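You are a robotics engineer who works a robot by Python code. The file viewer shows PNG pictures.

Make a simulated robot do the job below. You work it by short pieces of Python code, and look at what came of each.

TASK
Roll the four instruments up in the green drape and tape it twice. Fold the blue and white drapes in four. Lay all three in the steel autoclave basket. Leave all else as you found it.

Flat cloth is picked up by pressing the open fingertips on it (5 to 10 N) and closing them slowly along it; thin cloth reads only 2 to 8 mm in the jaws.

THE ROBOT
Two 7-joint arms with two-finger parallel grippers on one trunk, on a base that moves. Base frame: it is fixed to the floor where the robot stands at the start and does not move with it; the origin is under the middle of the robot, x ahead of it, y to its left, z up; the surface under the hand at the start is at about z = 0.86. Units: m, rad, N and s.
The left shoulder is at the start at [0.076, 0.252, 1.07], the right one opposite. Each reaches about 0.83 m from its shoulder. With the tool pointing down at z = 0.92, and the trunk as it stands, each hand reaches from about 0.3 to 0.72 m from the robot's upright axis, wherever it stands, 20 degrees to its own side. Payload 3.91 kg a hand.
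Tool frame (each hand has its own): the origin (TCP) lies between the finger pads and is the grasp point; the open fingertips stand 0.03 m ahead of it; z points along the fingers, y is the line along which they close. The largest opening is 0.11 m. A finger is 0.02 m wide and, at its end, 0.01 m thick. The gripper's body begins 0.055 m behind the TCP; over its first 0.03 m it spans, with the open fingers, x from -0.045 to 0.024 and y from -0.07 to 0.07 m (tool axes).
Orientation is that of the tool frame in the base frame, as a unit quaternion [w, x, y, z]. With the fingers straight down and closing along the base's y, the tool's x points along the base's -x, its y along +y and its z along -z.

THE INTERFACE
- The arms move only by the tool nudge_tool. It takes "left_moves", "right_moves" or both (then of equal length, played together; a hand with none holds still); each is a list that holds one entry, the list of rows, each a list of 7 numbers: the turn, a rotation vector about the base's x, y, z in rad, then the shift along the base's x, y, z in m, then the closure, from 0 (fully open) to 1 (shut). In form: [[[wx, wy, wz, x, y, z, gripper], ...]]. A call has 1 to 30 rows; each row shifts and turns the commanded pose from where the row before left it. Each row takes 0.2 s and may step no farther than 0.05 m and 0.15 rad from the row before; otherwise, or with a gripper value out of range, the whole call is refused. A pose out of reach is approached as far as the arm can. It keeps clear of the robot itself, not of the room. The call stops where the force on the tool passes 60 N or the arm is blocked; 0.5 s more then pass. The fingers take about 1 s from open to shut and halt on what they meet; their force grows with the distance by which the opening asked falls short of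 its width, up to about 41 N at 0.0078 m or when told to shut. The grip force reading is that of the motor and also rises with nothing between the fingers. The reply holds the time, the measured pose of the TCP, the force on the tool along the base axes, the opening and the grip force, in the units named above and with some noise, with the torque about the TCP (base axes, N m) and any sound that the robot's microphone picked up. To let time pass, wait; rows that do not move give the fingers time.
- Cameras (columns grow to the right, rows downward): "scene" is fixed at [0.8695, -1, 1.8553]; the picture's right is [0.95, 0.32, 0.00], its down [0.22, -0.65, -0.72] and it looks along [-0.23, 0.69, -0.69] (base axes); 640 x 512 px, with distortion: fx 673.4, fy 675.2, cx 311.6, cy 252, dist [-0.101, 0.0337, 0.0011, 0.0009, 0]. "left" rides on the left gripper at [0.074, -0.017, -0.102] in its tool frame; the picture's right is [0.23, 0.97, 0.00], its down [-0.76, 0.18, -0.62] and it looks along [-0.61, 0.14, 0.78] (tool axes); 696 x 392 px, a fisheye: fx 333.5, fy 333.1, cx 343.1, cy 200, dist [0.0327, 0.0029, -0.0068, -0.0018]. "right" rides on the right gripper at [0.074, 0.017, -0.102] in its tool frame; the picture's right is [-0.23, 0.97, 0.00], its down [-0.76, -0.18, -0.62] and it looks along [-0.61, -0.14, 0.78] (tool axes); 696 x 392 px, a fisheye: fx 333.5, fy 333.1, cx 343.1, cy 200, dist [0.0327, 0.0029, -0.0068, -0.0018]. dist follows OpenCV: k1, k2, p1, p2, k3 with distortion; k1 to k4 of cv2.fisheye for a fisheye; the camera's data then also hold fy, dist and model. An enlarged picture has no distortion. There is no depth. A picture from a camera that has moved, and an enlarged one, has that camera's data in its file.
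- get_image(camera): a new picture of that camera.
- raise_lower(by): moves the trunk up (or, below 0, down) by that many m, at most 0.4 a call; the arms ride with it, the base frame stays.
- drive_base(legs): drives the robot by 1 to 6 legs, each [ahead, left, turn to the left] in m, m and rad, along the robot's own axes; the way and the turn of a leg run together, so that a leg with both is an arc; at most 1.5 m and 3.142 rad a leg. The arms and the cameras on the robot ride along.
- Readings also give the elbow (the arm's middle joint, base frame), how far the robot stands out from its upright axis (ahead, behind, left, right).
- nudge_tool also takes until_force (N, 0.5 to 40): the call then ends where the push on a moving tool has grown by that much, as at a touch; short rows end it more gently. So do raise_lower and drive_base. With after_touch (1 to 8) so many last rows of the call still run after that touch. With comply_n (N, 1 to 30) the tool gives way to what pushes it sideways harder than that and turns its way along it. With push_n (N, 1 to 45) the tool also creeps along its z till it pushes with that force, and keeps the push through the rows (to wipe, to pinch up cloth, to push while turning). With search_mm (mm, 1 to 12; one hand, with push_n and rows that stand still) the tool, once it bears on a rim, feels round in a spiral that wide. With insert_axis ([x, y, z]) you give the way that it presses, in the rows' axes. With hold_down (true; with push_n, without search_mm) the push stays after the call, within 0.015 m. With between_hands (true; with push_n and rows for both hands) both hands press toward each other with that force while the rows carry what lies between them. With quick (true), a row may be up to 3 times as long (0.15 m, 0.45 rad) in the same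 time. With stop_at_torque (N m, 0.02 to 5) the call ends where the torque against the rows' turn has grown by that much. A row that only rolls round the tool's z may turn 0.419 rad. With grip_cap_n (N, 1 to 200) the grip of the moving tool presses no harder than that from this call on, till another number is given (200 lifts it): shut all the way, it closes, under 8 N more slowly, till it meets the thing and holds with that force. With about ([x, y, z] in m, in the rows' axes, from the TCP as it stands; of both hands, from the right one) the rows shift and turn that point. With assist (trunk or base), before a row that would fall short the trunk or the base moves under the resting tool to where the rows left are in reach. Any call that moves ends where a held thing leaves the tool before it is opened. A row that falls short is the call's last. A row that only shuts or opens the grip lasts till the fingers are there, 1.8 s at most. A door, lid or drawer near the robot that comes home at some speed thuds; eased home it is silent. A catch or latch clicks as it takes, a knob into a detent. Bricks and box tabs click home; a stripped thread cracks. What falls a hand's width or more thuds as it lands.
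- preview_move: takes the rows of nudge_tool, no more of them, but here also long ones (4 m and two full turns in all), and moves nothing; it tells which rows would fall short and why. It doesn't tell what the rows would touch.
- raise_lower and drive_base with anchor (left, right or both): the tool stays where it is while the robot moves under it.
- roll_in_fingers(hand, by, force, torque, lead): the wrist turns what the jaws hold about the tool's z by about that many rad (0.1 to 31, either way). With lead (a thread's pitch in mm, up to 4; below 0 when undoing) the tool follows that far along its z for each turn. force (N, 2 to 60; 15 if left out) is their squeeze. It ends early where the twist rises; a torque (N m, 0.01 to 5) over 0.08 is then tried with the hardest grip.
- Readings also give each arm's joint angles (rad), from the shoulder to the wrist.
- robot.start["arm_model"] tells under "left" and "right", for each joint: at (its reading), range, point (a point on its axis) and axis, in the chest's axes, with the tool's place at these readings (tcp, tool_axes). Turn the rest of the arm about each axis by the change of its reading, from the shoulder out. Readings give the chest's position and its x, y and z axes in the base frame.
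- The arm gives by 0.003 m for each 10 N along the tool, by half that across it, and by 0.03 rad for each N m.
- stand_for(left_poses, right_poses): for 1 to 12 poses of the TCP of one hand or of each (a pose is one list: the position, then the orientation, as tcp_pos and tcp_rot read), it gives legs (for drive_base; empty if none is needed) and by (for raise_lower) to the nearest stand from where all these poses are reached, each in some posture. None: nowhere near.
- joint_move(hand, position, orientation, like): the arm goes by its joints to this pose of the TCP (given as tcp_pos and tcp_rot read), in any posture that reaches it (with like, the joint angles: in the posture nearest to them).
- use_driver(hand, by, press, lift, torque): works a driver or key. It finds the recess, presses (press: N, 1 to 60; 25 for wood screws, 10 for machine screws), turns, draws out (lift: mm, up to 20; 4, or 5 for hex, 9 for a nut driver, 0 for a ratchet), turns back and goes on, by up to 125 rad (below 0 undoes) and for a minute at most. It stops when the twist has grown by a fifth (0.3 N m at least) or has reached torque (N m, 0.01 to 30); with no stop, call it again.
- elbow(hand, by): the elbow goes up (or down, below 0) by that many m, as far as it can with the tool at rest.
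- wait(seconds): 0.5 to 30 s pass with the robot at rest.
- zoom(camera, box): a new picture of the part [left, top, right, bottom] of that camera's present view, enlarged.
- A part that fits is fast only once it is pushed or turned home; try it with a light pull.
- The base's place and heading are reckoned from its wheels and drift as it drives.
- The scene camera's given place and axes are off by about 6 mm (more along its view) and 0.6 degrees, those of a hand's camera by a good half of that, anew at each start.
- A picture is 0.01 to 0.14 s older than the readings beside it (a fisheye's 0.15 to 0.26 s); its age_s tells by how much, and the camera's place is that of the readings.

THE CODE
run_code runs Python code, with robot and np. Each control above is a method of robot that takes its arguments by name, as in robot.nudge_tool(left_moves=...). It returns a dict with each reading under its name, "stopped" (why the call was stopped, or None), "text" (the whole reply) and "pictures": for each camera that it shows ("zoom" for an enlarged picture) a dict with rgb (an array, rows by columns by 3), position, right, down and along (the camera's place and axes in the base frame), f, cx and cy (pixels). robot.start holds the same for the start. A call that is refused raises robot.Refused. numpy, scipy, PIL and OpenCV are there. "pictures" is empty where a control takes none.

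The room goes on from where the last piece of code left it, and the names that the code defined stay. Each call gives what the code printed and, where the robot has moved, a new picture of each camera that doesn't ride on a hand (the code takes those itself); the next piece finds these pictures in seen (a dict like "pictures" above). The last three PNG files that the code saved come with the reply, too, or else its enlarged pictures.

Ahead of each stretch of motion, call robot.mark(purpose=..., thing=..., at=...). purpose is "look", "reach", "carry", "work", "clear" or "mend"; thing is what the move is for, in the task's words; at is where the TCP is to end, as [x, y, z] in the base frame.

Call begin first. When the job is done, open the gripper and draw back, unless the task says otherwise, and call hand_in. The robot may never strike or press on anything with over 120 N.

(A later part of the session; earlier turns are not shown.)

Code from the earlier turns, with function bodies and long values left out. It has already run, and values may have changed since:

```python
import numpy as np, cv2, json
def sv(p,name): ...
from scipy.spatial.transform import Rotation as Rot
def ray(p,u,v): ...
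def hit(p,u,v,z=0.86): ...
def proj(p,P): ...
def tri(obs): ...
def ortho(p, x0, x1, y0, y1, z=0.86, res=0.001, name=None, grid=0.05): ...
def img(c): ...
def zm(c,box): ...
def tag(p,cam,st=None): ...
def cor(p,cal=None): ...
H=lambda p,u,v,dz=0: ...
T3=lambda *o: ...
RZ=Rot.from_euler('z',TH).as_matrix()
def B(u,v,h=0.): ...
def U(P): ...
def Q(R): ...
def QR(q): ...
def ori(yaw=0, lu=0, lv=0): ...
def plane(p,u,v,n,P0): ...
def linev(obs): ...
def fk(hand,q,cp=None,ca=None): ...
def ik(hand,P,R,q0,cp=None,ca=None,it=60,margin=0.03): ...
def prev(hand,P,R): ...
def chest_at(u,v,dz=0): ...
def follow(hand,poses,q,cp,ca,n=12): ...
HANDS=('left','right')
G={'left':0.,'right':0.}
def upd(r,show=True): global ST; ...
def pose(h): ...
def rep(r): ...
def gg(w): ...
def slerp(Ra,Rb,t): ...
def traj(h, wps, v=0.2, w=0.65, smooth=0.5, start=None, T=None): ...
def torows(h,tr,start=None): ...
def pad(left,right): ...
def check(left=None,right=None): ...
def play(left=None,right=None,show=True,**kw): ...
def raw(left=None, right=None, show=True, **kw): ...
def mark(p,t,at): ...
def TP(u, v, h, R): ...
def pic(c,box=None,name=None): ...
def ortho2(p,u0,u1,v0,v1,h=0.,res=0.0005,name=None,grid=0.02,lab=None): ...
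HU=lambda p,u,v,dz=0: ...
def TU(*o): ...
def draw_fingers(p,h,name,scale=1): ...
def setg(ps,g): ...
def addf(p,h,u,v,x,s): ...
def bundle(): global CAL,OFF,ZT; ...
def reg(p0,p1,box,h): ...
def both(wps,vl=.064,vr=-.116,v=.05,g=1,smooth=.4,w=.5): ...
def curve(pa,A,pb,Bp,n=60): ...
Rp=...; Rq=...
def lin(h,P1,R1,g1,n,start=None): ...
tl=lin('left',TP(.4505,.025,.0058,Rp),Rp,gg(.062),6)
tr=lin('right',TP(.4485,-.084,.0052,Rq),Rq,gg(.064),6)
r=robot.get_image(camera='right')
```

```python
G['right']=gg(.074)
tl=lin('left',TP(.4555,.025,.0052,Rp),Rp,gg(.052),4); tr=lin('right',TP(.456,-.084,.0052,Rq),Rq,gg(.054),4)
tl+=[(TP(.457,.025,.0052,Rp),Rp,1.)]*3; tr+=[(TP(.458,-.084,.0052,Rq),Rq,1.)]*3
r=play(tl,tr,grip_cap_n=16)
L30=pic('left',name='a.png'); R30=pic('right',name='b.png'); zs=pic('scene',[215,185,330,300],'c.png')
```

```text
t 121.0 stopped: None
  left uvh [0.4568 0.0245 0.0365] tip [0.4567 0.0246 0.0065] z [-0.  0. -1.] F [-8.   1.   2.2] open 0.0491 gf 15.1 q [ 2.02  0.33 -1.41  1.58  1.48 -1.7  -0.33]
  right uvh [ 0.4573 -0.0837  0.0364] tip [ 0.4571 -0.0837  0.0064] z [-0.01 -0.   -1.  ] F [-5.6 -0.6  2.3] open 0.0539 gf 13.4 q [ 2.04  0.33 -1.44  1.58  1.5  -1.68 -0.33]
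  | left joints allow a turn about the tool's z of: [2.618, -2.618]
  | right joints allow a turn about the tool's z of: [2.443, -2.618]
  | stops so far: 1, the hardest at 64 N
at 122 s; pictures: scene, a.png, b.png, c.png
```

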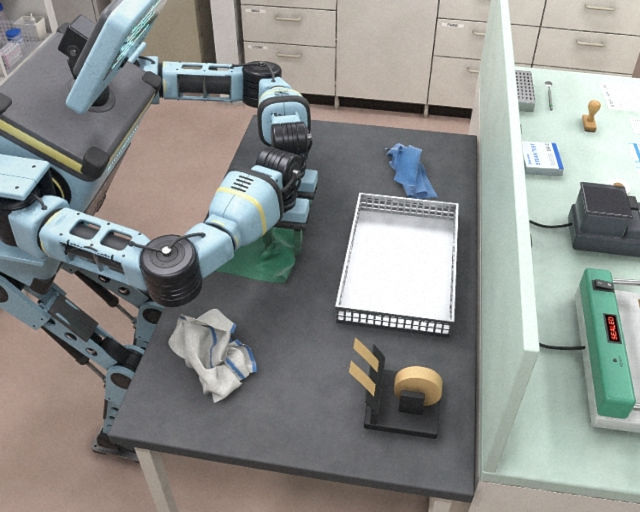

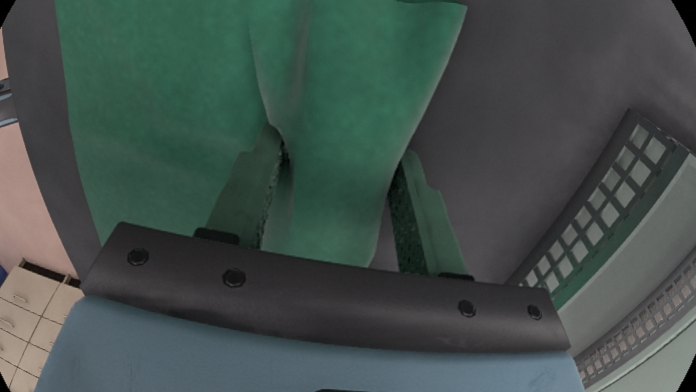

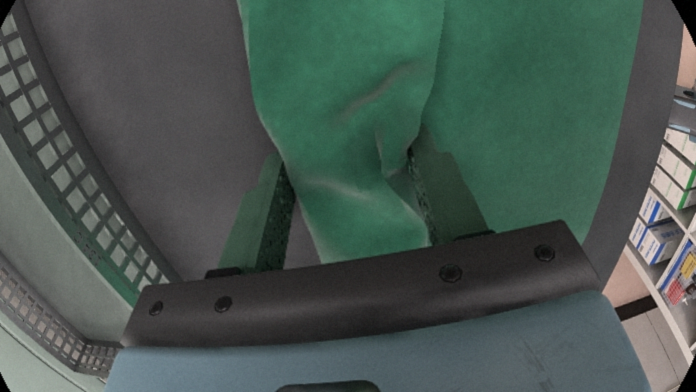

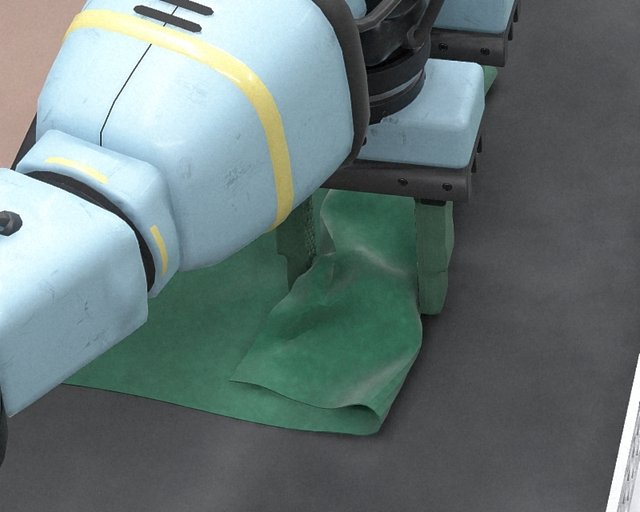

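```python
def rolltraj(piv0,piv1,ang,n,hands=HANDS,prof=None):
    # rigid turn by ang (deg, fingers leaning toward +u) about an axis along v that moves from piv0 to piv1 (u,h)
    out={}
    for h in hands:
        P,R=pose(h); L=[]
        for t in np.linspace(0,1,n+1)[1:]:
            s=0.5*t+0.5*(3*t*t-2*t**3); M=RZ@Rot.from_euler('y',-ang*s,degrees=True).as_matrix()@RZ.T
            c0=B(piv0[0],0,piv0[1]); k=s if prof is None else prof(s); c=c0+(B(piv1[0],0,piv1[1])-c0)*k
            L.append((c+M@(P-c0),M@R,G[h]))
        out[h]=L
    return out
T=rolltraj((.421,.0064),(.428,.005),32,8)
print(check(T['left'],T['right']))
mark('work','green drape with instruments (roll up)',T['left'][-1][0])
r=play(T['left'],T['right'],until_force=14)
L31=pic('left',name='a.png'); R31=pic('right',name='b.png'); zs=pic('scene',[215,185,330,300],'c.png')
```

```text
every row is in reach
t 128.0 stopped: stopped in row 8 (left hand): the held thing left the tool; the commanded pose is now the measured one
  left uvh [0.4433 0.0244 0.0482] tip [0.4588 0.0245 0.0225] z [ 0.52  0.   -0.86] F [0.2 0.3 0.2] open 0.0315 gf 0.2 q [ 2.07  0.42 -1.53  2.02  0.99 -1.62 -0.  ]
  right uvh [ 0.4437 -0.0837  0.0486] tip [ 0.4592 -0.0837  0.0229] z [ 0.52  0.   -0.86] F [ 0.2 -0.3 -0.3] open 0.0352 gf 0.0 q [ 2.1   0.42 -1.56  2.02  1.01 -1.59  0.02]
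  | left joints allow a turn about the tool's z of: [2.967, -2.618]
  | right joints allow a turn about the tool's z of: [2.443, -2.967]
  | stops so far: 1, the hardest at 64 N
  | stopped in row 8 (left hand): the held thing left the tool; the commanded pose is now the measured one
at 129 s; pictures: scene, a.png, b.png, c.png
```

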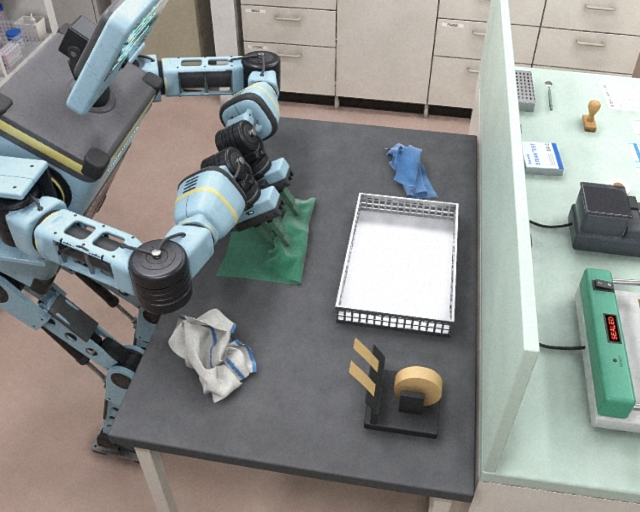

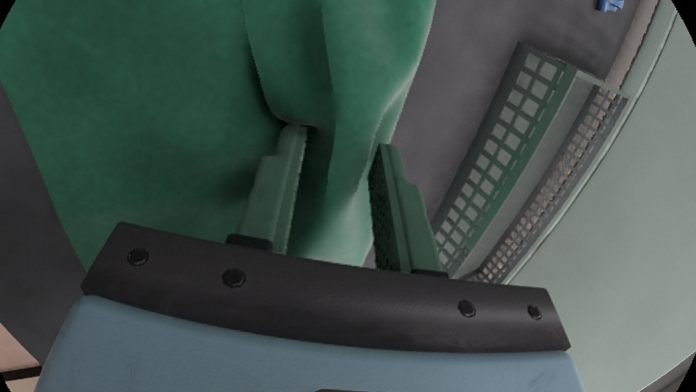

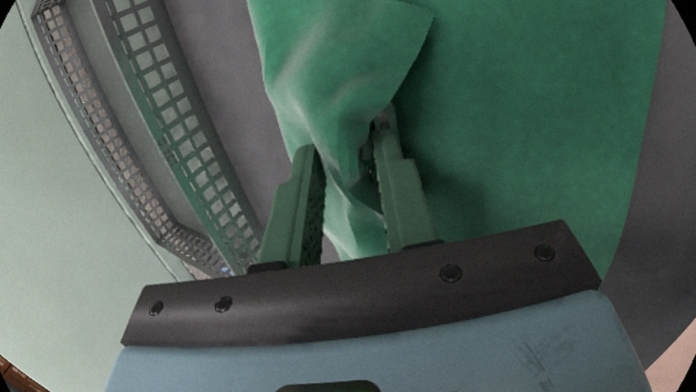

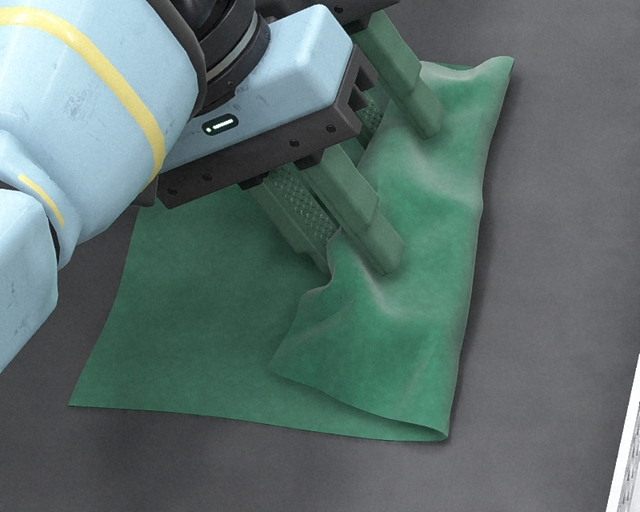

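```python
G['left']=gg(.034); G['right']=gg(.037)
tt={}
for h,vv,yw in(('left',.06,-90),('right',-.11,90)):
    P,R=pose(h); p=U(P+R[:,2]*.03)
    tt[h]=traj(h,[(P-R[:,2]*.025+[0,0,.002],None,None,.05),(TP(.41,vv,.08,ori(yw,20)),ori(yw,20),gg(.034),.1)],smooth=.3)
print(check(tt['left'],tt['right']))
mark('mend','green drape with instruments',tt['left'][-1][0])
play(tt['left'],tt['right'],grip_cap_n=200)
L32=pic('left',name='a.png'); R32=pic('right',name='b.png'); zs=pic('scene',[215,185,330,300],'c.png')
```

```text
every row is in reach
t 131.3 stopped: None
  left uvh [0.3998 0.0596 0.1083] tip [0.41   0.0596 0.0801] z [ 0.34 -0.   -0.94] F [-0.  -0.1 -0.2] open 0.0341 gf 0.0 q [ 2.14  0.52 -1.36  2.09  1.34 -1.75 -0.05]
  right uvh [ 0.3999 -0.1096  0.1083] tip [ 0.4102 -0.1096  0.0802] z [ 0.34 -0.   -0.94] F [-0.  -0.2 -0.3] open 0.0341 gf 0.0 q [ 2.17  0.49 -1.4   2.08  1.35 -1.72 -0.03]
  | left joints allow a turn about the tool's z of: [2.967, -3.142]
  | right joints allow a turn about the tool's z of: [3.142, -2.967]
  | stops so far: 1, the hardest at 64 N
at 131 s; pictures: scene, a.png, b.png, c.png
```

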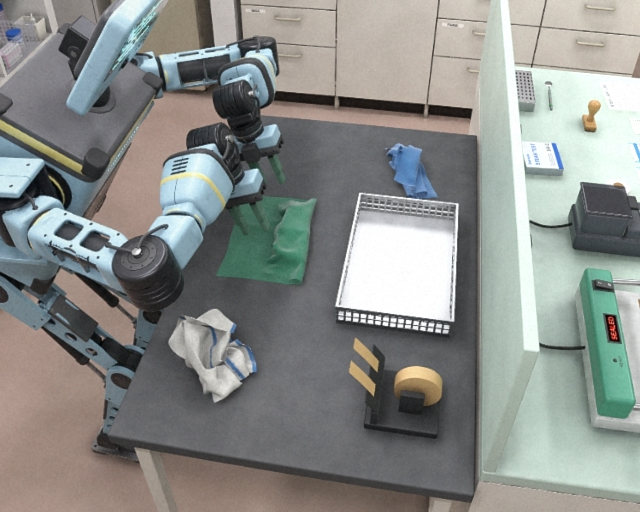

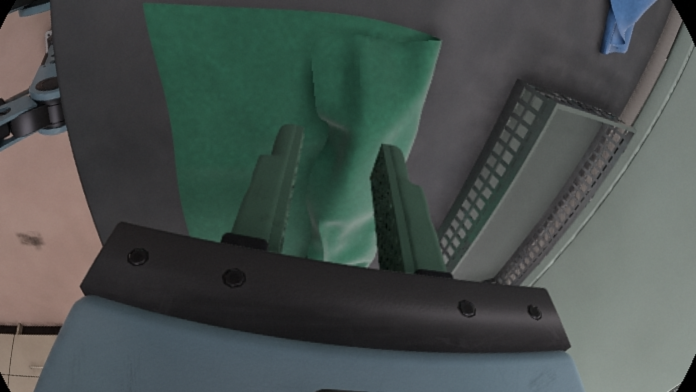

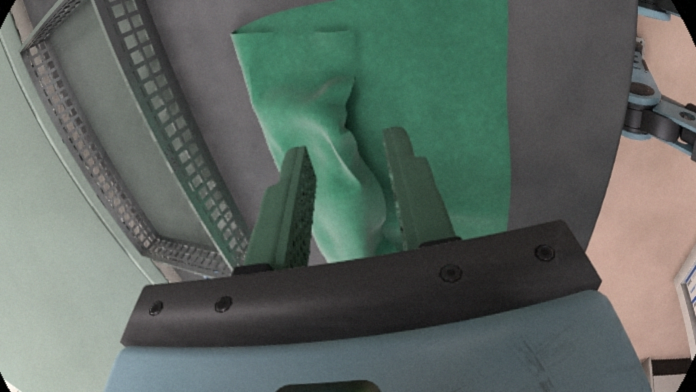

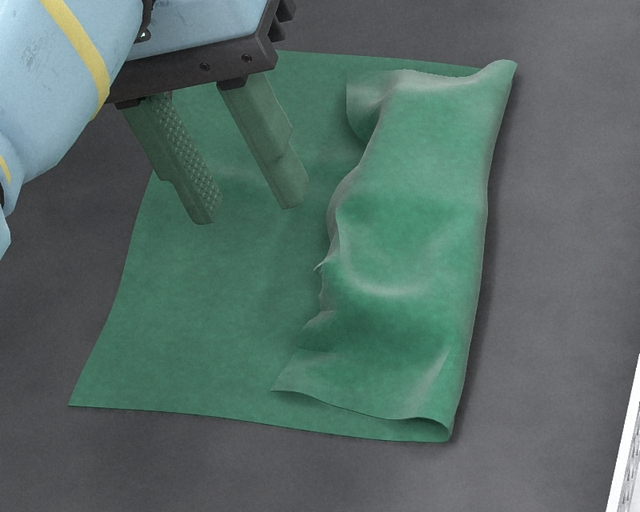

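```python
a=pic('right',[220,20,440,270],'a.png'); b=pic('left',[260,20,460,280],'b.png')
ortho2(zs,.30,.56,-.2,.14,h=0.008,res=0.0004,name='c.png',grid=.02);
print('near corners',HU(zs,68,405,.001),HU(L32,143,3,.001),'edge',HU(L32,172,140,.001),HU(L32,187,220,.001),HU(R32,509,100,.001),HU(R32,508,220,.001))
print('fold ends',TU((R32,232,33),(zs,455,430)),TU((L32,440,41),(zs,516,62)))
print('flap corners',TU((R32,354,31),(zs,272,390)),TU((L32,314,33),(zs,347,68)))
```

```text
near corners [ 0.3335 -0.1741  0.001 ] [0.3137 0.1063 0.001 ] edge [0.3295 0.0195 0.001 ] [ 0.3351 -0.0525  0.001 ] [ 0.3349 -0.1003  0.001 ] [ 0.3299 -0.0006  0.001 ]
fold ends (array([ 0.5157, -0.1666,  0.0042]), array([0.0027, 0.0027])) (array([0.4985, 0.1064, 0.0067]), array([0.0002, 0.0002]))
flap corners (array([ 0.4257, -0.1503,  0.0018]), array([0.0009, 0.0009])) (array([0.411 , 0.0943, 0.0017]), array([0.0014, 0.0014]))
at 131 s; pictures: a.png, b.png, c.png
```

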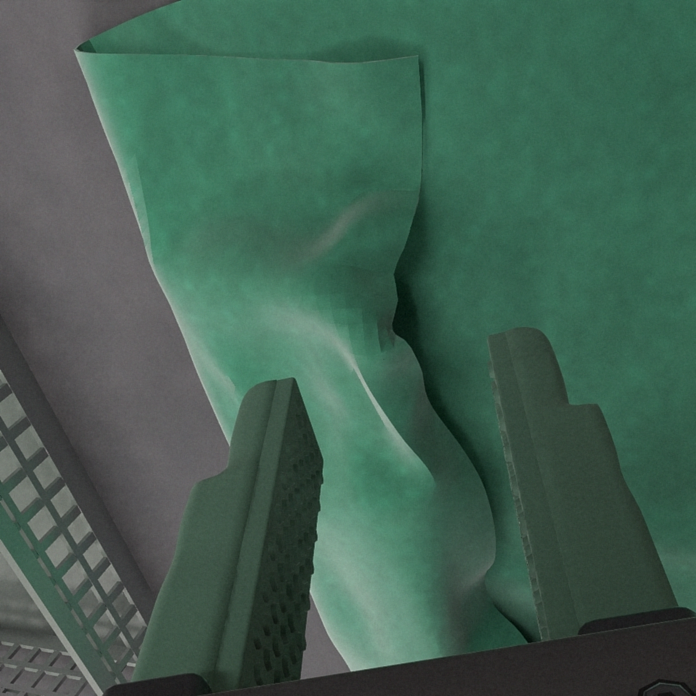

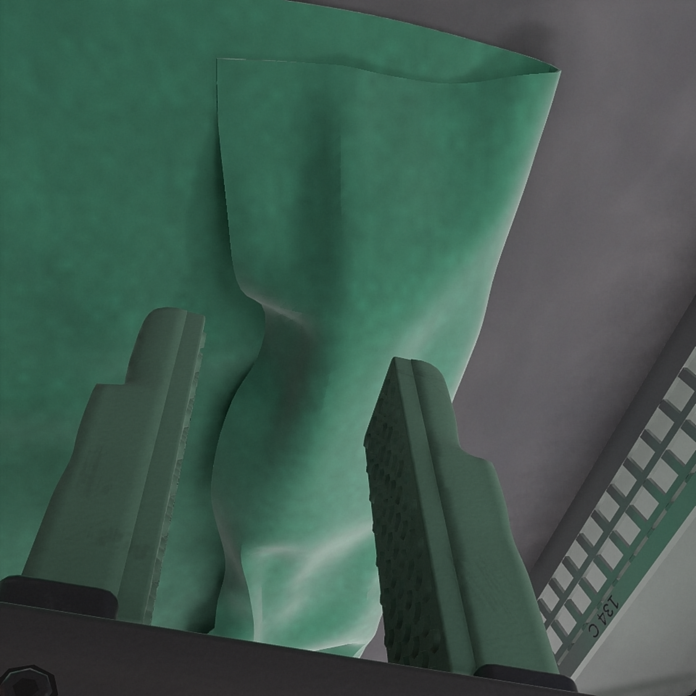

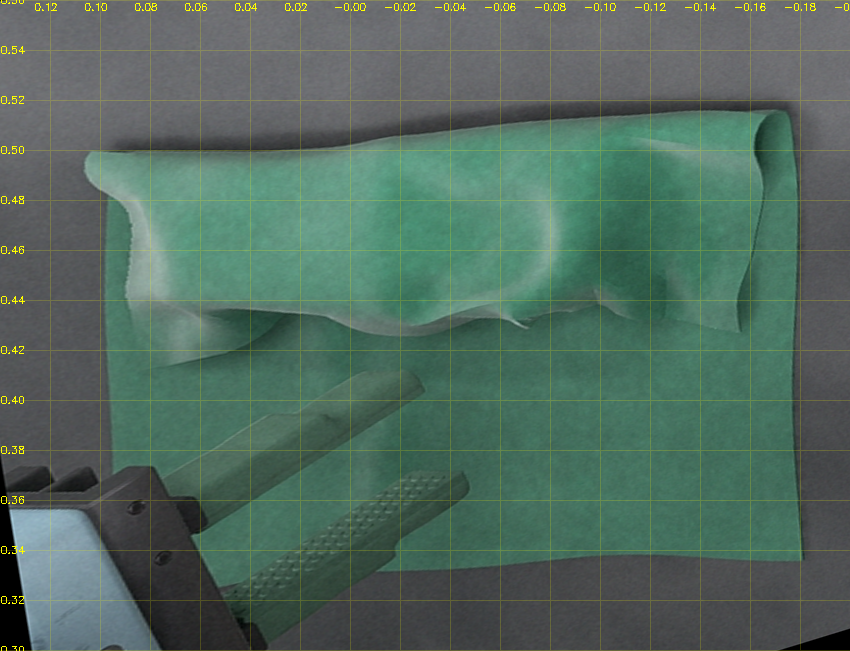

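```python
Rp=ori(-86.4); Rq=ori(93.6)
tl=traj('left',[(TP(.34,.052,.05,Rp),Rp,gg(.026),.1),(TP(.331,.05,.016,Rp),None,None,.06)],smooth=.4)
tr=traj('right',[(TP(.352,-.12,.05,Rq),Rq,gg(.026),.1),(TP(.346,-.122,.016,Rq),None,None,.06)],smooth=.4)
c=check(tl,tr); print(c)
mark('reach','green drape (free end)',tl[-1][0])
play(tl,tr)
L33=pic('left'); R33=pic('right')
ortho2(L33,.28,.46,-.05,.13,h=0.002,res=0.0003,name='a.png',grid=.01); ortho2(R33,.28,.46,-.2,-.02,h=0.002,res=0.0003,name='b.png',grid=.01);
```

```text
every row is in reach
t 133.5 stopped: None
  left uvh [0.3308 0.0509 0.046 ] tip [0.331  0.0509 0.016 ] z [ 0.01 -0.   -1.  ] F [ 0.5  0.  -0.2] open 0.0262 gf 0.0 q [ 2.06  0.51 -1.44  2.12  1.57 -1.68  0.1 ]
  right uvh [ 0.3455 -0.1221  0.0464] tip [ 0.3455 -0.1221  0.0164] z [ 0.  0. -1.] F [-0.  -0.2 -0.1] open 0.0253 gf 0.0 q [ 2.04  0.53 -1.42  2.08  1.56 -1.7  -0.08]
  | left joints allow a turn about the tool's z of: [2.967, -2.793]
  | right joints allow a turn about the tool's z of: [2.967, -2.793]
  | stops so far: 1, the hardest at 64 N
at 133 s; pictures: scene, a.png, b.png
```

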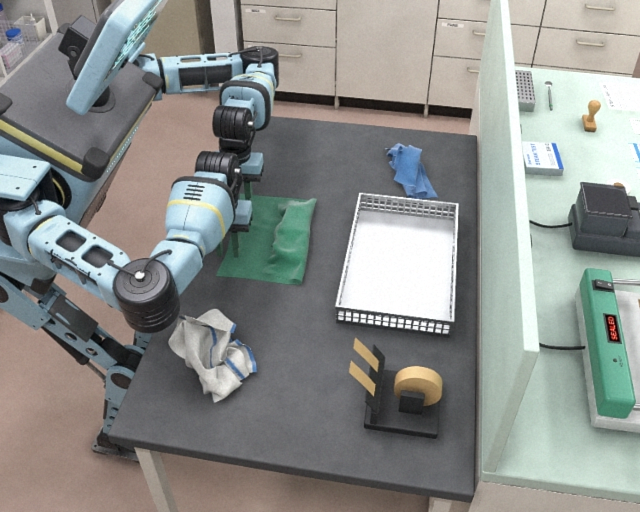

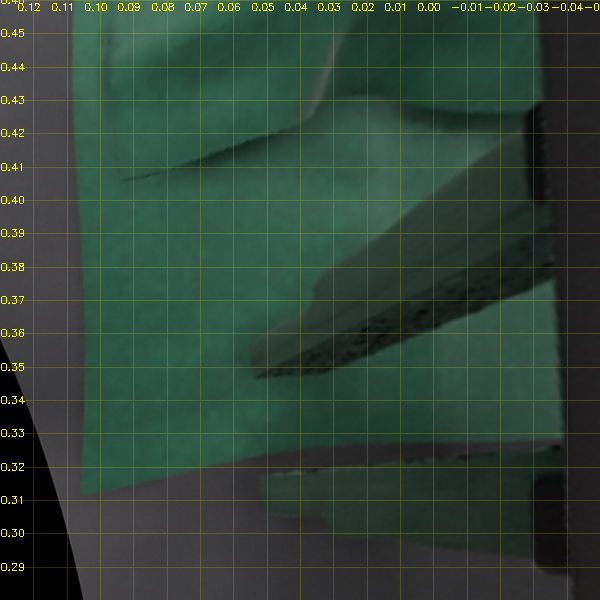

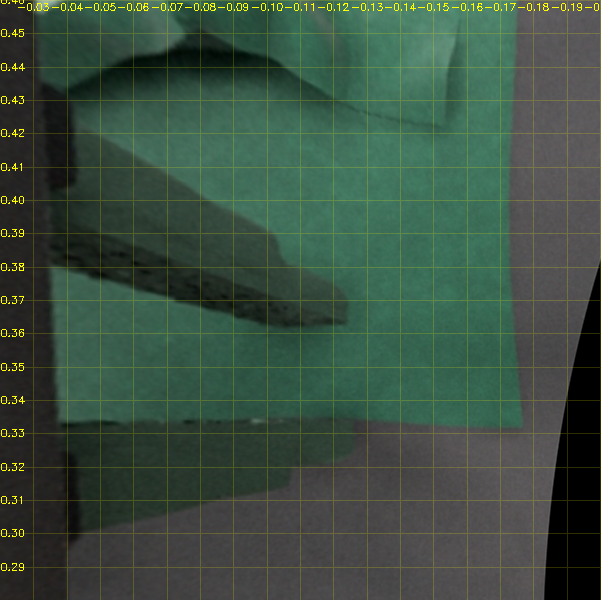

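```python
Rp=ori(-84,1.5); Rq=ori(91,1.5)
tl=traj('left',[(TP(.3305,.05,.005,Rp),Rp,None,.04)],smooth=.3); tr=traj('right',[(TP(.3435,-.122,.005,Rq),Rq,None,.04)],smooth=.3,T=len(tl)*.2)
play(tl,tr,show=False)
g0=gg(.026)
rows=[[0,0,0,0,0,0,g0]]*4+[[0,0,0,.002,0,0,gg(w)] for w in(.022,.018,.014)]+[[0,0,0,.003,0,0,gg(.004)],[0,0,0,.001,0,0,gg(.004)],[0,0,0,0,0,0,gg(.004)],[0,0,0,0,0,0,gg(.004)]]
mark('work','green drape (pinch its free end)',TP(.341,.05,.002,Rp))
r=raw(left=rows,right=rows,push_n=6)
L34=pic('left',[220,20,470,250],'a.png'); R34=pic('right',[220,20,470,250],'b.png')
```

```text
t 137.3 stopped: None
  left uvh [0.3398 0.0496 0.0329] tip [0.3405 0.0496 0.0029] z [ 0.02  0.   -1.  ] F [-1.2  0.1  6.3] open 0.004 gf 0.1 q [ 2.04  0.5  -1.46  2.1   1.52 -1.67  0.12]
  right uvh [ 0.3522 -0.1224  0.0315] tip [ 0.353  -0.1223  0.0015] z [ 0.03  0.   -1.  ] F [-1.3 -0.   6.1] open 0.0046 gf 2.9 q [ 2.01  0.54 -1.44  2.08  1.5  -1.68 -0.06]
  | left joints allow a turn about the tool's z of: [3.142, -2.793]
  | right joints allow a turn about the tool's z of: [2.967, -2.793]
  | stops so far: 1, the hardest at 64 N
at 137 s; pictures: scene, a.png, b.png
```

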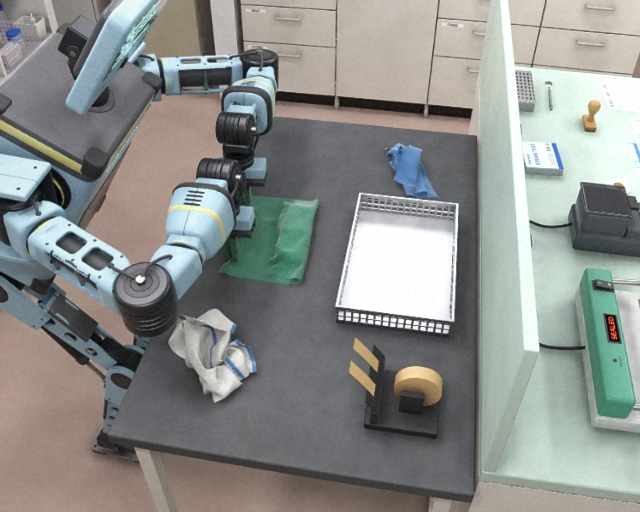

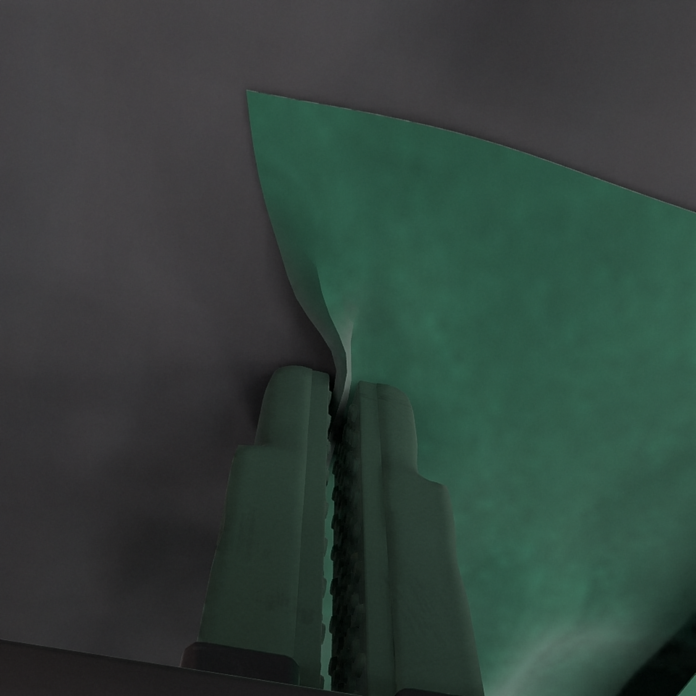

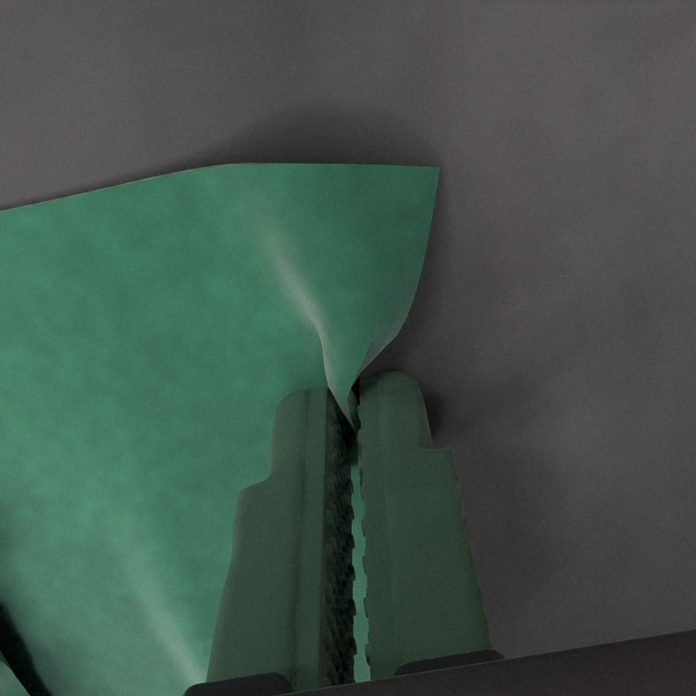

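```python
r=raw(left=[[0,0,0,0,0,0,1]]*2,right=[[0,0,0,0,0,0,1]]*2,grip_cap_n=15)
ax=np.array([np.cos(np.radians(3.6)),np.sin(np.radians(3.6))])
def tail(wps,v=.07,smooth=.4):
    out=[]
    for h,p0,yw in(('left',np.array([.3405,.05]),-86.4),('right',np.array([.353,-.122]),93.6)):
        out.append(traj(h,[(TP(*(p0+ax*s),z+.002,ori(yw,l)),ori(yw,l),1) for s,z,l in wps],v=v,smooth=smooth))
    return out
tl,tr=tail([(.004,.02,1),(.03,.062,0),(.07,.086,-3),(.10,.09,-5)])
mark('work','green drape (wrap the free end over)',tl[-1][0])
play(tl,tr)
L35=pic('left',name='a.png'); R35=pic('right',name='b.png'); zs=pic('scene',[215,185,330,300],'c.png')
```

```text
t 138.6 stopped: None
  left uvh [0.3398 0.0495 0.0329] tip [0.3406 0.0495 0.0029] z [ 0.03  0.   -1.  ] F [-0.1  0.3  6.5] open 0.002 gf 17.5 q [ 2.04  0.5  -1.46  2.1   1.51 -1.67  0.13]
  right uvh [ 0.3528 -0.1217  0.0318] tip [ 0.3535 -0.1217  0.0018] z [ 0.02  0.   -1.  ] F [-1.2 -0.7  6. ] open 0.0022 gf 18.4 q [ 2.01  0.53 -1.44  2.07  1.5  -1.68 -0.06]
  | left joints allow a turn about the tool's z of: [3.142, -2.793]
  | right joints allow a turn about the tool's z of: [2.967, -2.793]
  | stops so far: 1, the hardest at 64 N
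t 141.7 stopped: None
  left uvh [0.4436 0.0569 0.119 ] tip [0.4407 0.0569 0.0892] z [-0.1  0.  -1. ] F [ 0.6 -0.6 -0.7] open 0.002 gf 17.5 q [ 2.21  0.41 -1.42  1.59  1.74 -1.79 -0.29]
  right uvh [ 0.4553 -0.1167  0.1192] tip [ 0.4527 -0.1167  0.0893] z [-0.09 -0.   -1.  ] F [-0.1  0.5 -0.1] open 0.002 gf 17.1 q [ 2.22  0.39 -1.44  1.54  1.74 -1.78 -0.46]
  | left joints allow a turn about the tool's z of: [2.618, -3.316]
  | right joints allow a turn about the tool's z of: [3.491, -2.443]
  | stops so far: 1, the hardest at 64 N
at 142 s; pictures: scene, a.png, b.png, c.png
```

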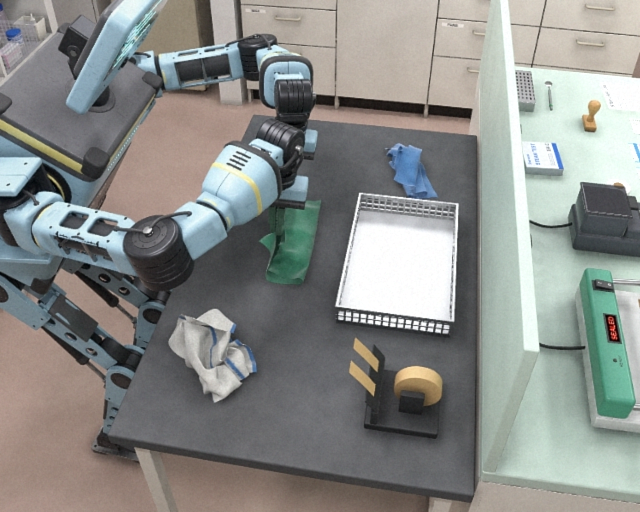

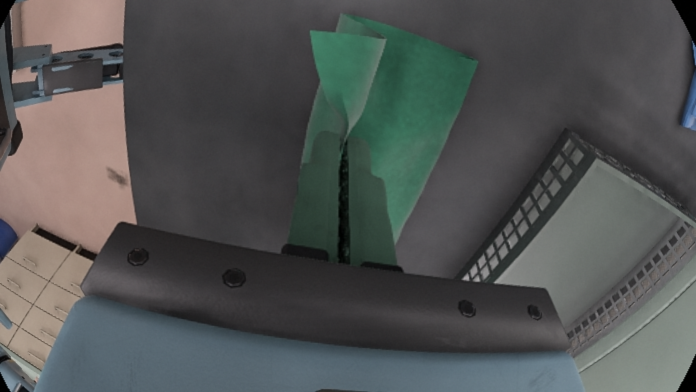

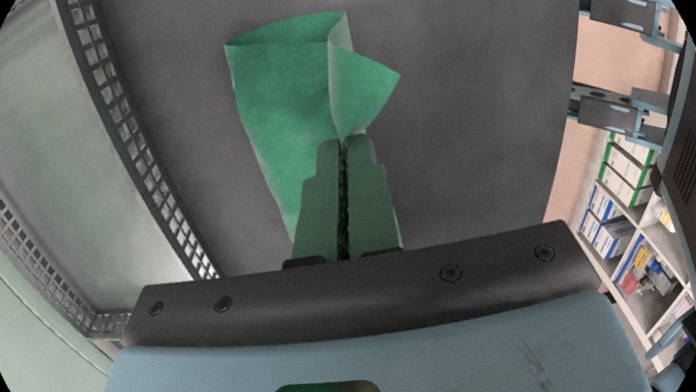

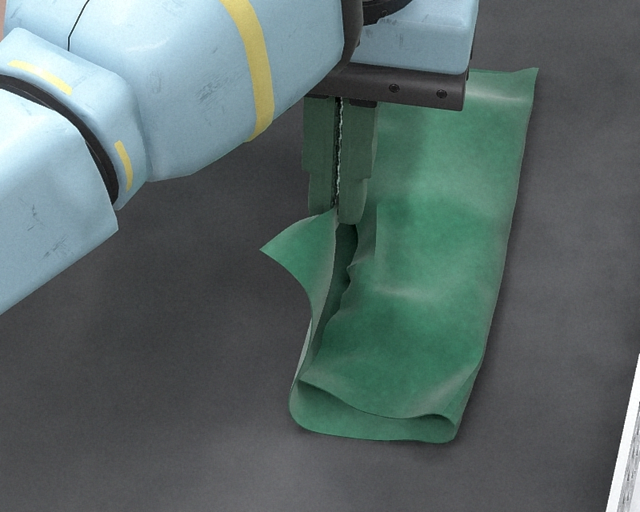

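```python
tl,tr=tail([(.14,.088,-7),(.175,.074,-8),(.198,.06,-8)],v=.05)
print(check(tl,tr))
mark('work','green drape (wrap the free end over)',tl[-1][0])
play(tl,tr)
L36=pic('left',name='a.png'); R36=pic('right',name='b.png'); zs=pic('scene',[240,185,355,300],'c.png')
```

```text
every row is in reach
t 144.9 stopped: None
  left uvh [0.542  0.0622 0.0915] tip [0.538  0.0621 0.0618] z [-0.13 -0.   -0.99] F [ 0.4 -0.2 -0.5] open 0.002 gf 17.3 q [ 2.17  0.22 -1.44  1.04  1.65 -1.8  -0.67]
  right uvh [ 0.5552 -0.109   0.0911] tip [ 0.551  -0.1089  0.0614] z [-0.14  0.   -0.99] F [-0.5 -0.2 -0.3] open 0.002 gf 17.1 q [ 2.18  0.14 -1.47  0.9   1.65 -1.8  -0.86]
  | left joints allow a turn about the tool's z of: [2.269, -3.665]
  | right joints allow a turn about the tool's z of: [3.84, -2.094]
  | stops so far: 1, the hardest at 64 N
at 146 s; pictures: scene, a.png, b.png, c.png
```

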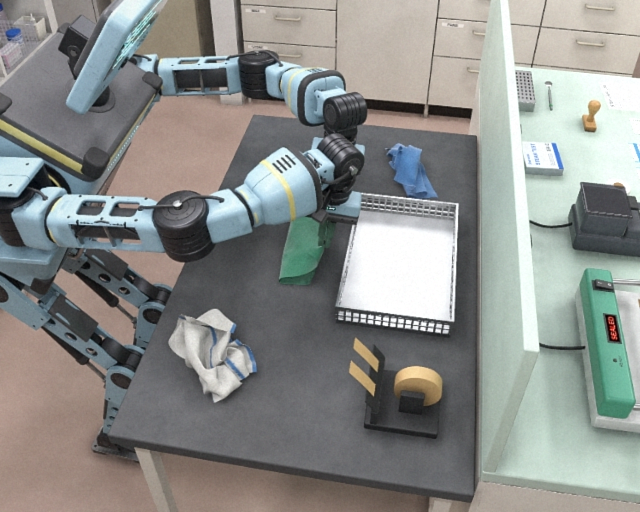

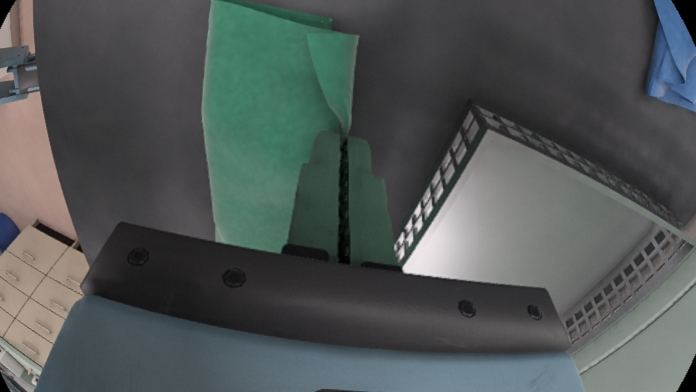

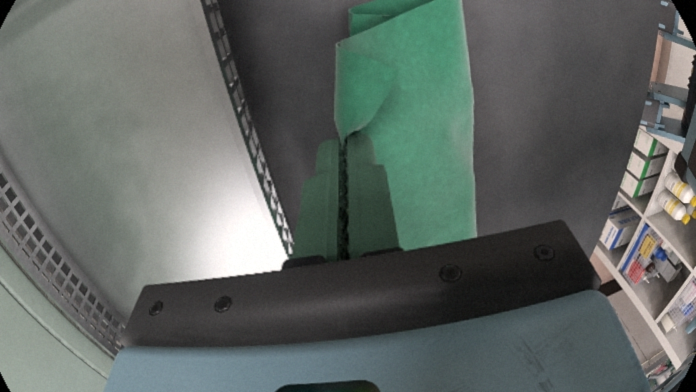

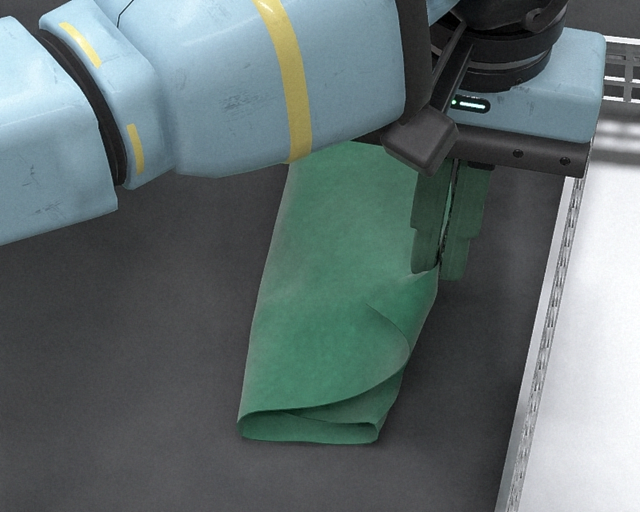

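```python
print('front',[HU(zs,*p,.01).round(3) for p in[(238,425),(255,320),(272,240),(290,165)]])
print('rear',[HU(zs,*p,.006).round(3) for p in[(379,432),(400,385)]])
print('front R',[HU(R36,*p,.01).round(3) for p in[(463,3),(473,110),(476,230)]],'front L',[HU(L36,*p,.01).round(3) for p in[(211,2),(203,115),(215,238)]])
print('rear ends',HU(R36,349,9,.005),HU(L36,332,19,.005))
a=pic('scene',[270,250,330,298],'a.png'); b=pic('right',[310,0,490,180],'b.png')
```

```text
front [array([ 0.469, -0.174,  0.01 ]), array([ 0.463, -0.103,  0.01 ]), array([ 0.459, -0.046,  0.01 ]), array([0.457, 0.011, 0.01 ])]
rear [array([ 0.534, -0.164,  0.006]), array([ 0.538, -0.132,  0.006])]
front R [array([ 0.468, -0.163,  0.01 ]), array([ 0.463, -0.094,  0.01 ]), array([0.452, 0.019, 0.01 ])] front L [array([0.441, 0.103, 0.01 ]), array([0.445, 0.03 , 0.01 ]), array([ 0.459, -0.083,  0.01 ])]
rear ends [ 0.533  -0.1666  0.005 ] [0.5112 0.1091 0.005 ]
at 146 s; pictures: a.png, b.png
```

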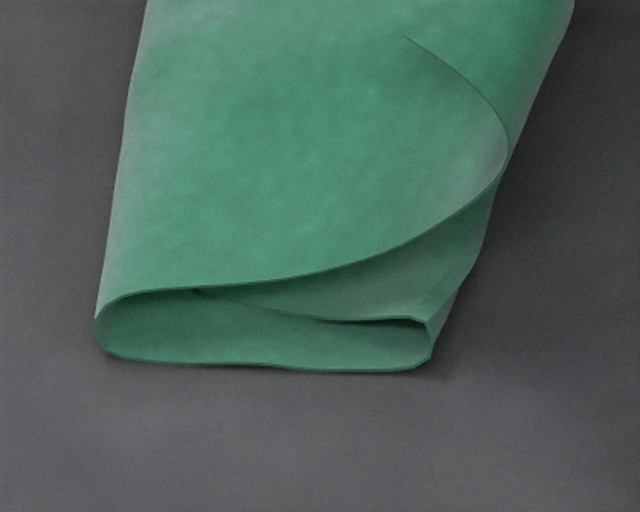

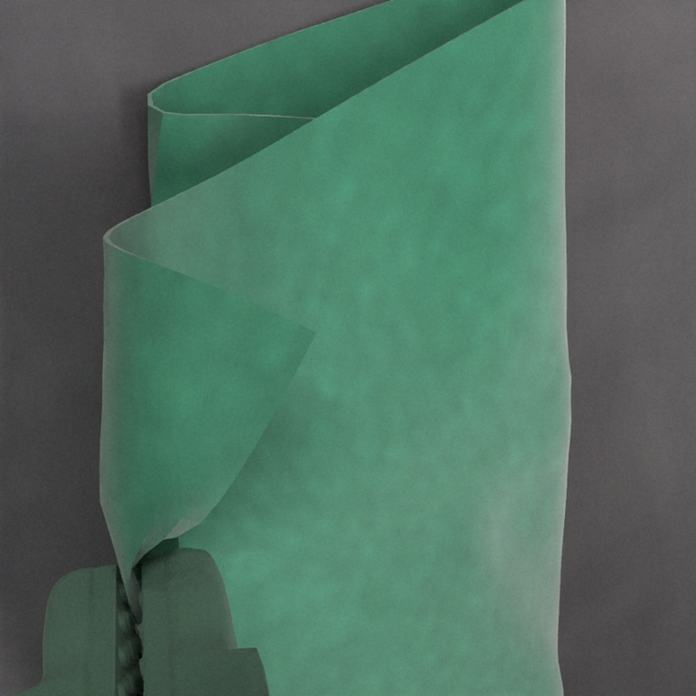

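```python
tl,tr=tail([(.200,.03,0),(.198,.008,4)],v=.04,smooth=.3)
mark('work','green drape (wrap the free end over)',tl[-1][0])
r=play(tl,tr,until_force=4)
if not r['stopped']:
    out=[]
    for h,t in(('left',tl),('right',tr)):
        P,R=pose(h); L=[(P+[0,0,-.0005],R,gg(.012)),(P+[0,0,-.001],R,gg(.012))]
        d=RZ@np.array([*ax,0])
        L+=traj(h,[(P+d*.016+[0,0,-.002],None,None,.03),(P+d*.018+[0,0,.03],None,None,.06),(P-d*.03+[0,0,.055],None,gg(.03),.08)],start=L[-1],smooth=.3); out.append(L)
    mark('clear','green drape',out[0][-1][0])
    play(*out,grip_cap_n=200)
L37=pic('left',name='a.png'); R37=pic('right',name='b.png'); zs=pic('scene',[240,185,355,300],'c.png')
```

```text
t 149.2 stopped: None
  left uvh [0.536  0.0623 0.0403] tip [0.5378 0.0623 0.0104] z [ 0.06  0.   -1.  ] F [ 0.5 -0.3 -0.6] open 0.002 gf 17.1 q [ 2.12  0.33 -1.52  1.32  1.5  -1.59 -0.52]
  right uvh [ 0.5485 -0.1097  0.0401] tip [ 0.5506 -0.1097  0.0102] z [ 0.07  0.   -1.  ] F [-0.2 -0.2 -0.2] open 0.002 gf 17.2 q [ 2.13  0.28 -1.54  1.24  1.51 -1.57 -0.67]
  | left joints allow a turn about the tool's z of: [2.443, -3.491]
  | right joints allow a turn about the tool's z of: [3.665, -2.269]
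  | stops so far: 1, the hardest at 64 N
t 152.7 stopped: None
  left uvh [0.506  0.0603 0.0948] tip [0.5079 0.0603 0.0649] z [ 0.06  0.   -1.  ] F [ 0.3  0.4 -0.3] open 0.0308 gf 0.0 q [ 2.2   0.38 -1.48  1.46  1.57 -1.67 -0.42]
  right uvh [ 0.5182 -0.1119  0.0952] tip [ 0.5202 -0.1119  0.0653] z [ 0.07 -0.   -1.  ] F [-0.1 -0.4 -0.2] open 0.0308 gf 0.0 q [ 2.22  0.33 -1.51  1.38  1.58 -1.65 -0.58]
  | left joints allow a turn about the tool's z of: [2.443, -3.316]
  | right joints allow a turn about the tool's z of: [3.491, -2.269]
  | stops so far: 1, the hardest at 64 N
at 153 s; pictures: scene, a.png, b.png, c.png
```

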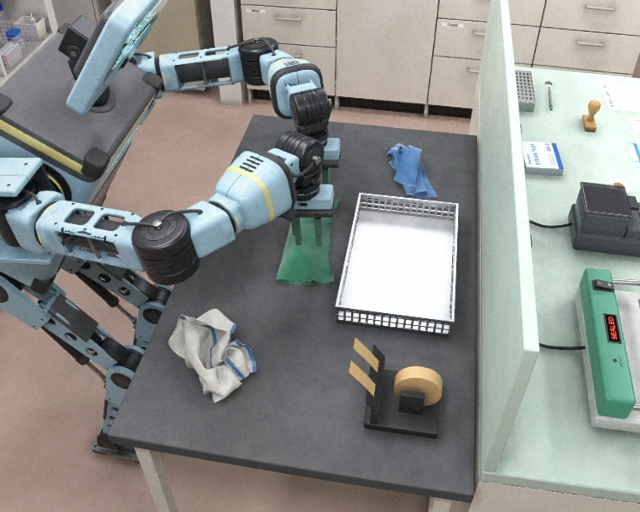

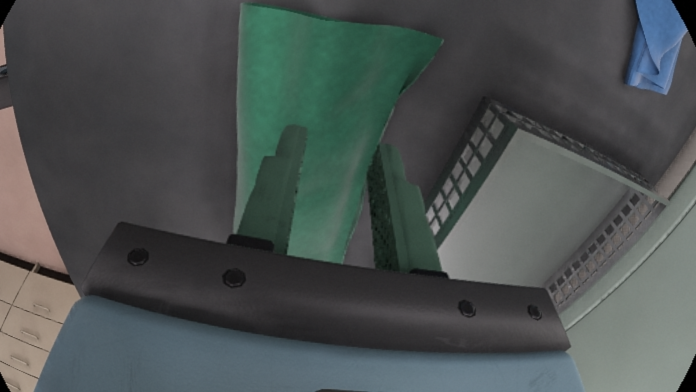

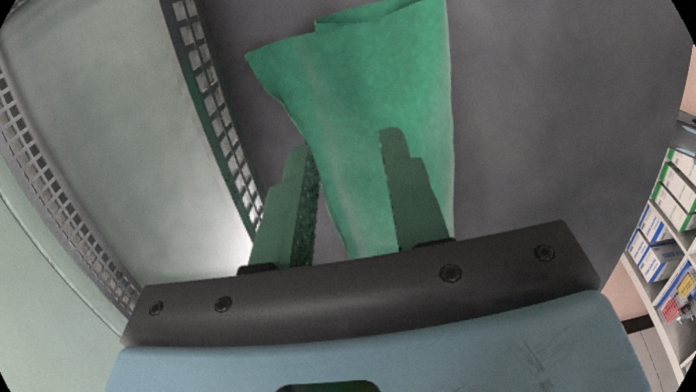

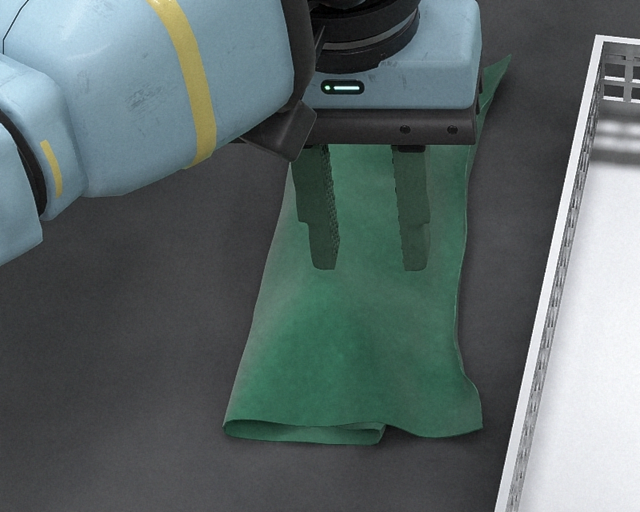

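```python
ortho2(L37,.42,.6,-.06,.14,h=0.006,res=0.0003,name='a.png',grid=.01); ortho2(R37,.42,.6,-.2,0,h=0.006,res=0.0003,name='b.png',grid=.01);
print('edge');curve(zs,[(482,425),(477,388),(458,340),(458,290),(465,230)],R37,[(245,55),(262,88),(282,103),(300,132),(320,185),(335,225),(348,260)])
print('rear end R',TU((R37,314,23),(zs,385,430)),'front end R',TU((R37,445,0),(zs,224,428)))
print('left corner',TU((L37,443,40),(zs,511,54)))
c=pic('scene',[270,250,340,306],'c.png')
```

```text
edge
(482, 425) [251.  66.] [ 0.5792 -0.1466  0.001 ] err 0.0001
(477, 388) [288. 112.] [ 0.5703 -0.1038 -0.0182] err 0.0002
(458, 340) [301. 135.] [ 0.5592 -0.0943  0.0027] err 0.0006
(458, 290) [316. 174.] [ 0.5546 -0.0657  0.0082] err 0.0006
(465, 230) [333. 220.] [ 0.5511 -0.0211  0.0071] err 0.0007
rear end R (array([ 0.5353, -0.1649,  0.0082]), array([0.0016, 0.0016])) front end R (array([ 0.4611, -0.1686,  0.0016]), array([0.0002, 0.0002]))
left corner (array([0.5537, 0.1168, 0.0109]), array([0.0003, 0.0003]))
at 153 s; pictures: a.png, b.png, c.png
```

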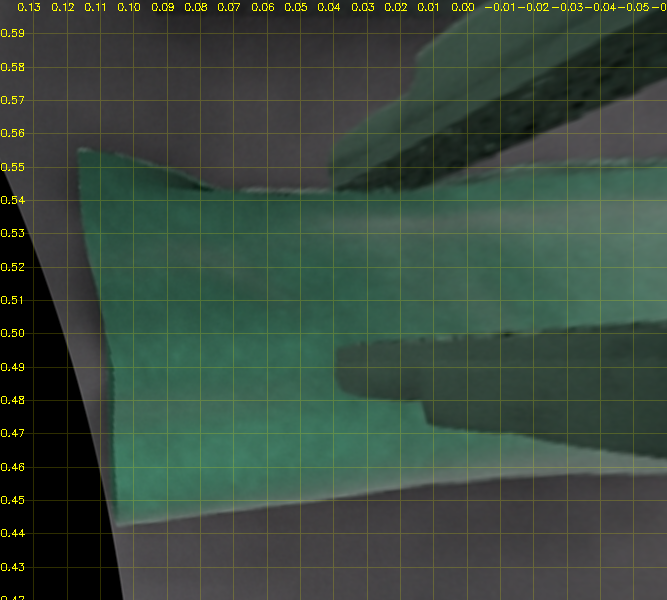

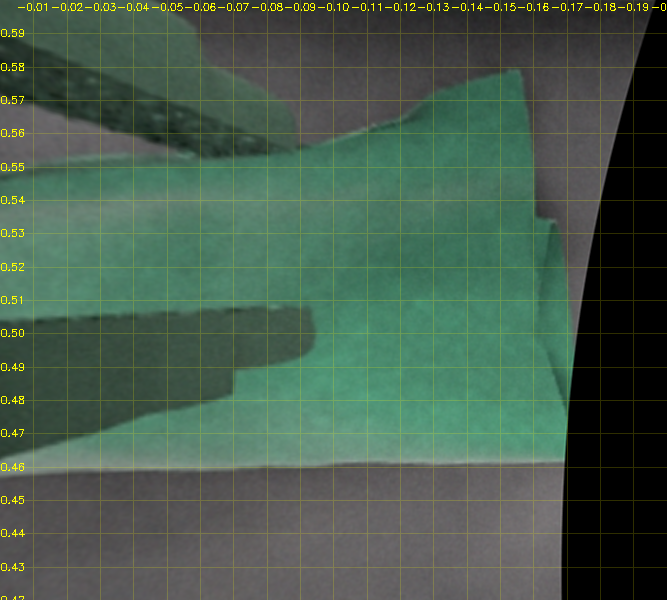

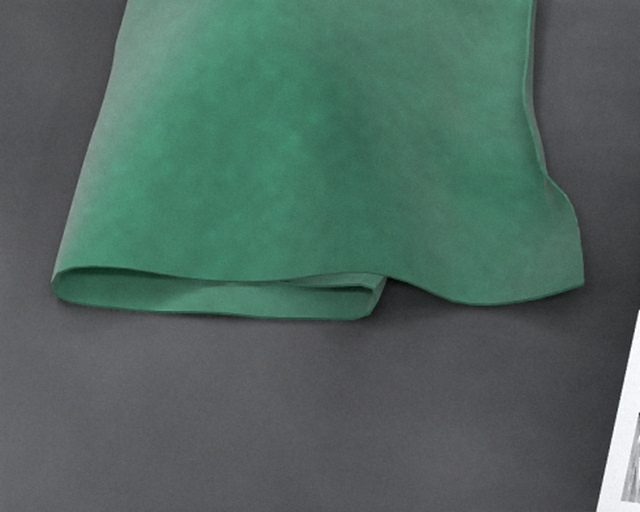

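```python
Rp=ori(-85,-3); Rq=ori(94,-3)
tl=traj('left',[(TP(.506,.078,.04,Rp),Rp,gg(.028),.06),(TP(.5065,.078,.012,Rp),None,None,.04)],smooth=.3)
tr=traj('right',[(TP(.527,-.135,.04,Rq),Rq,gg(.028),.06),(TP(.528,-.135,.012,Rq),None,None,.04)],smooth=.3,T=len(tl)*.2)
print(check(tl,tr))
mark('reach','green roll (rear fold)',TP(.5065,.078,.004,Rp))
r=play(tl,tr,until_force=3)
L38=pic('left',[200,0,480,250],'a.png'); R38=pic('right',[200,0,480,250],'b.png'); zs=pic('scene',[270,236,350,300],'c.png')
```

```text
every row is in reach
t 155.8 stopped: None
  left uvh [0.5078 0.0776 0.0419] tip [0.5063 0.0777 0.012 ] z [-0.05  0.   -1.  ] F [ 0.3  0.1 -0.2] open 0.0279 gf 0.0 q [ 2.1   0.39 -1.5   1.39  1.58 -1.66 -0.48]
  right uvh [ 0.5296 -0.1347  0.0423] tip [ 0.5282 -0.1347  0.0124] z [-0.05 -0.   -1.  ] F [-0.  -0.3  0. ] open 0.0279 gf 0.0 q [ 2.12  0.33 -1.52  1.26  1.6  -1.65 -0.7 ]
  | left joints allow a turn about the tool's z of: [2.443, -3.491]
  | right joints allow a turn about the tool's z of: [3.665, -2.269]
  | stops so far: 1, the hardest at 64 N
at 156 s; pictures: scene, a.png, b.png, c.png
```

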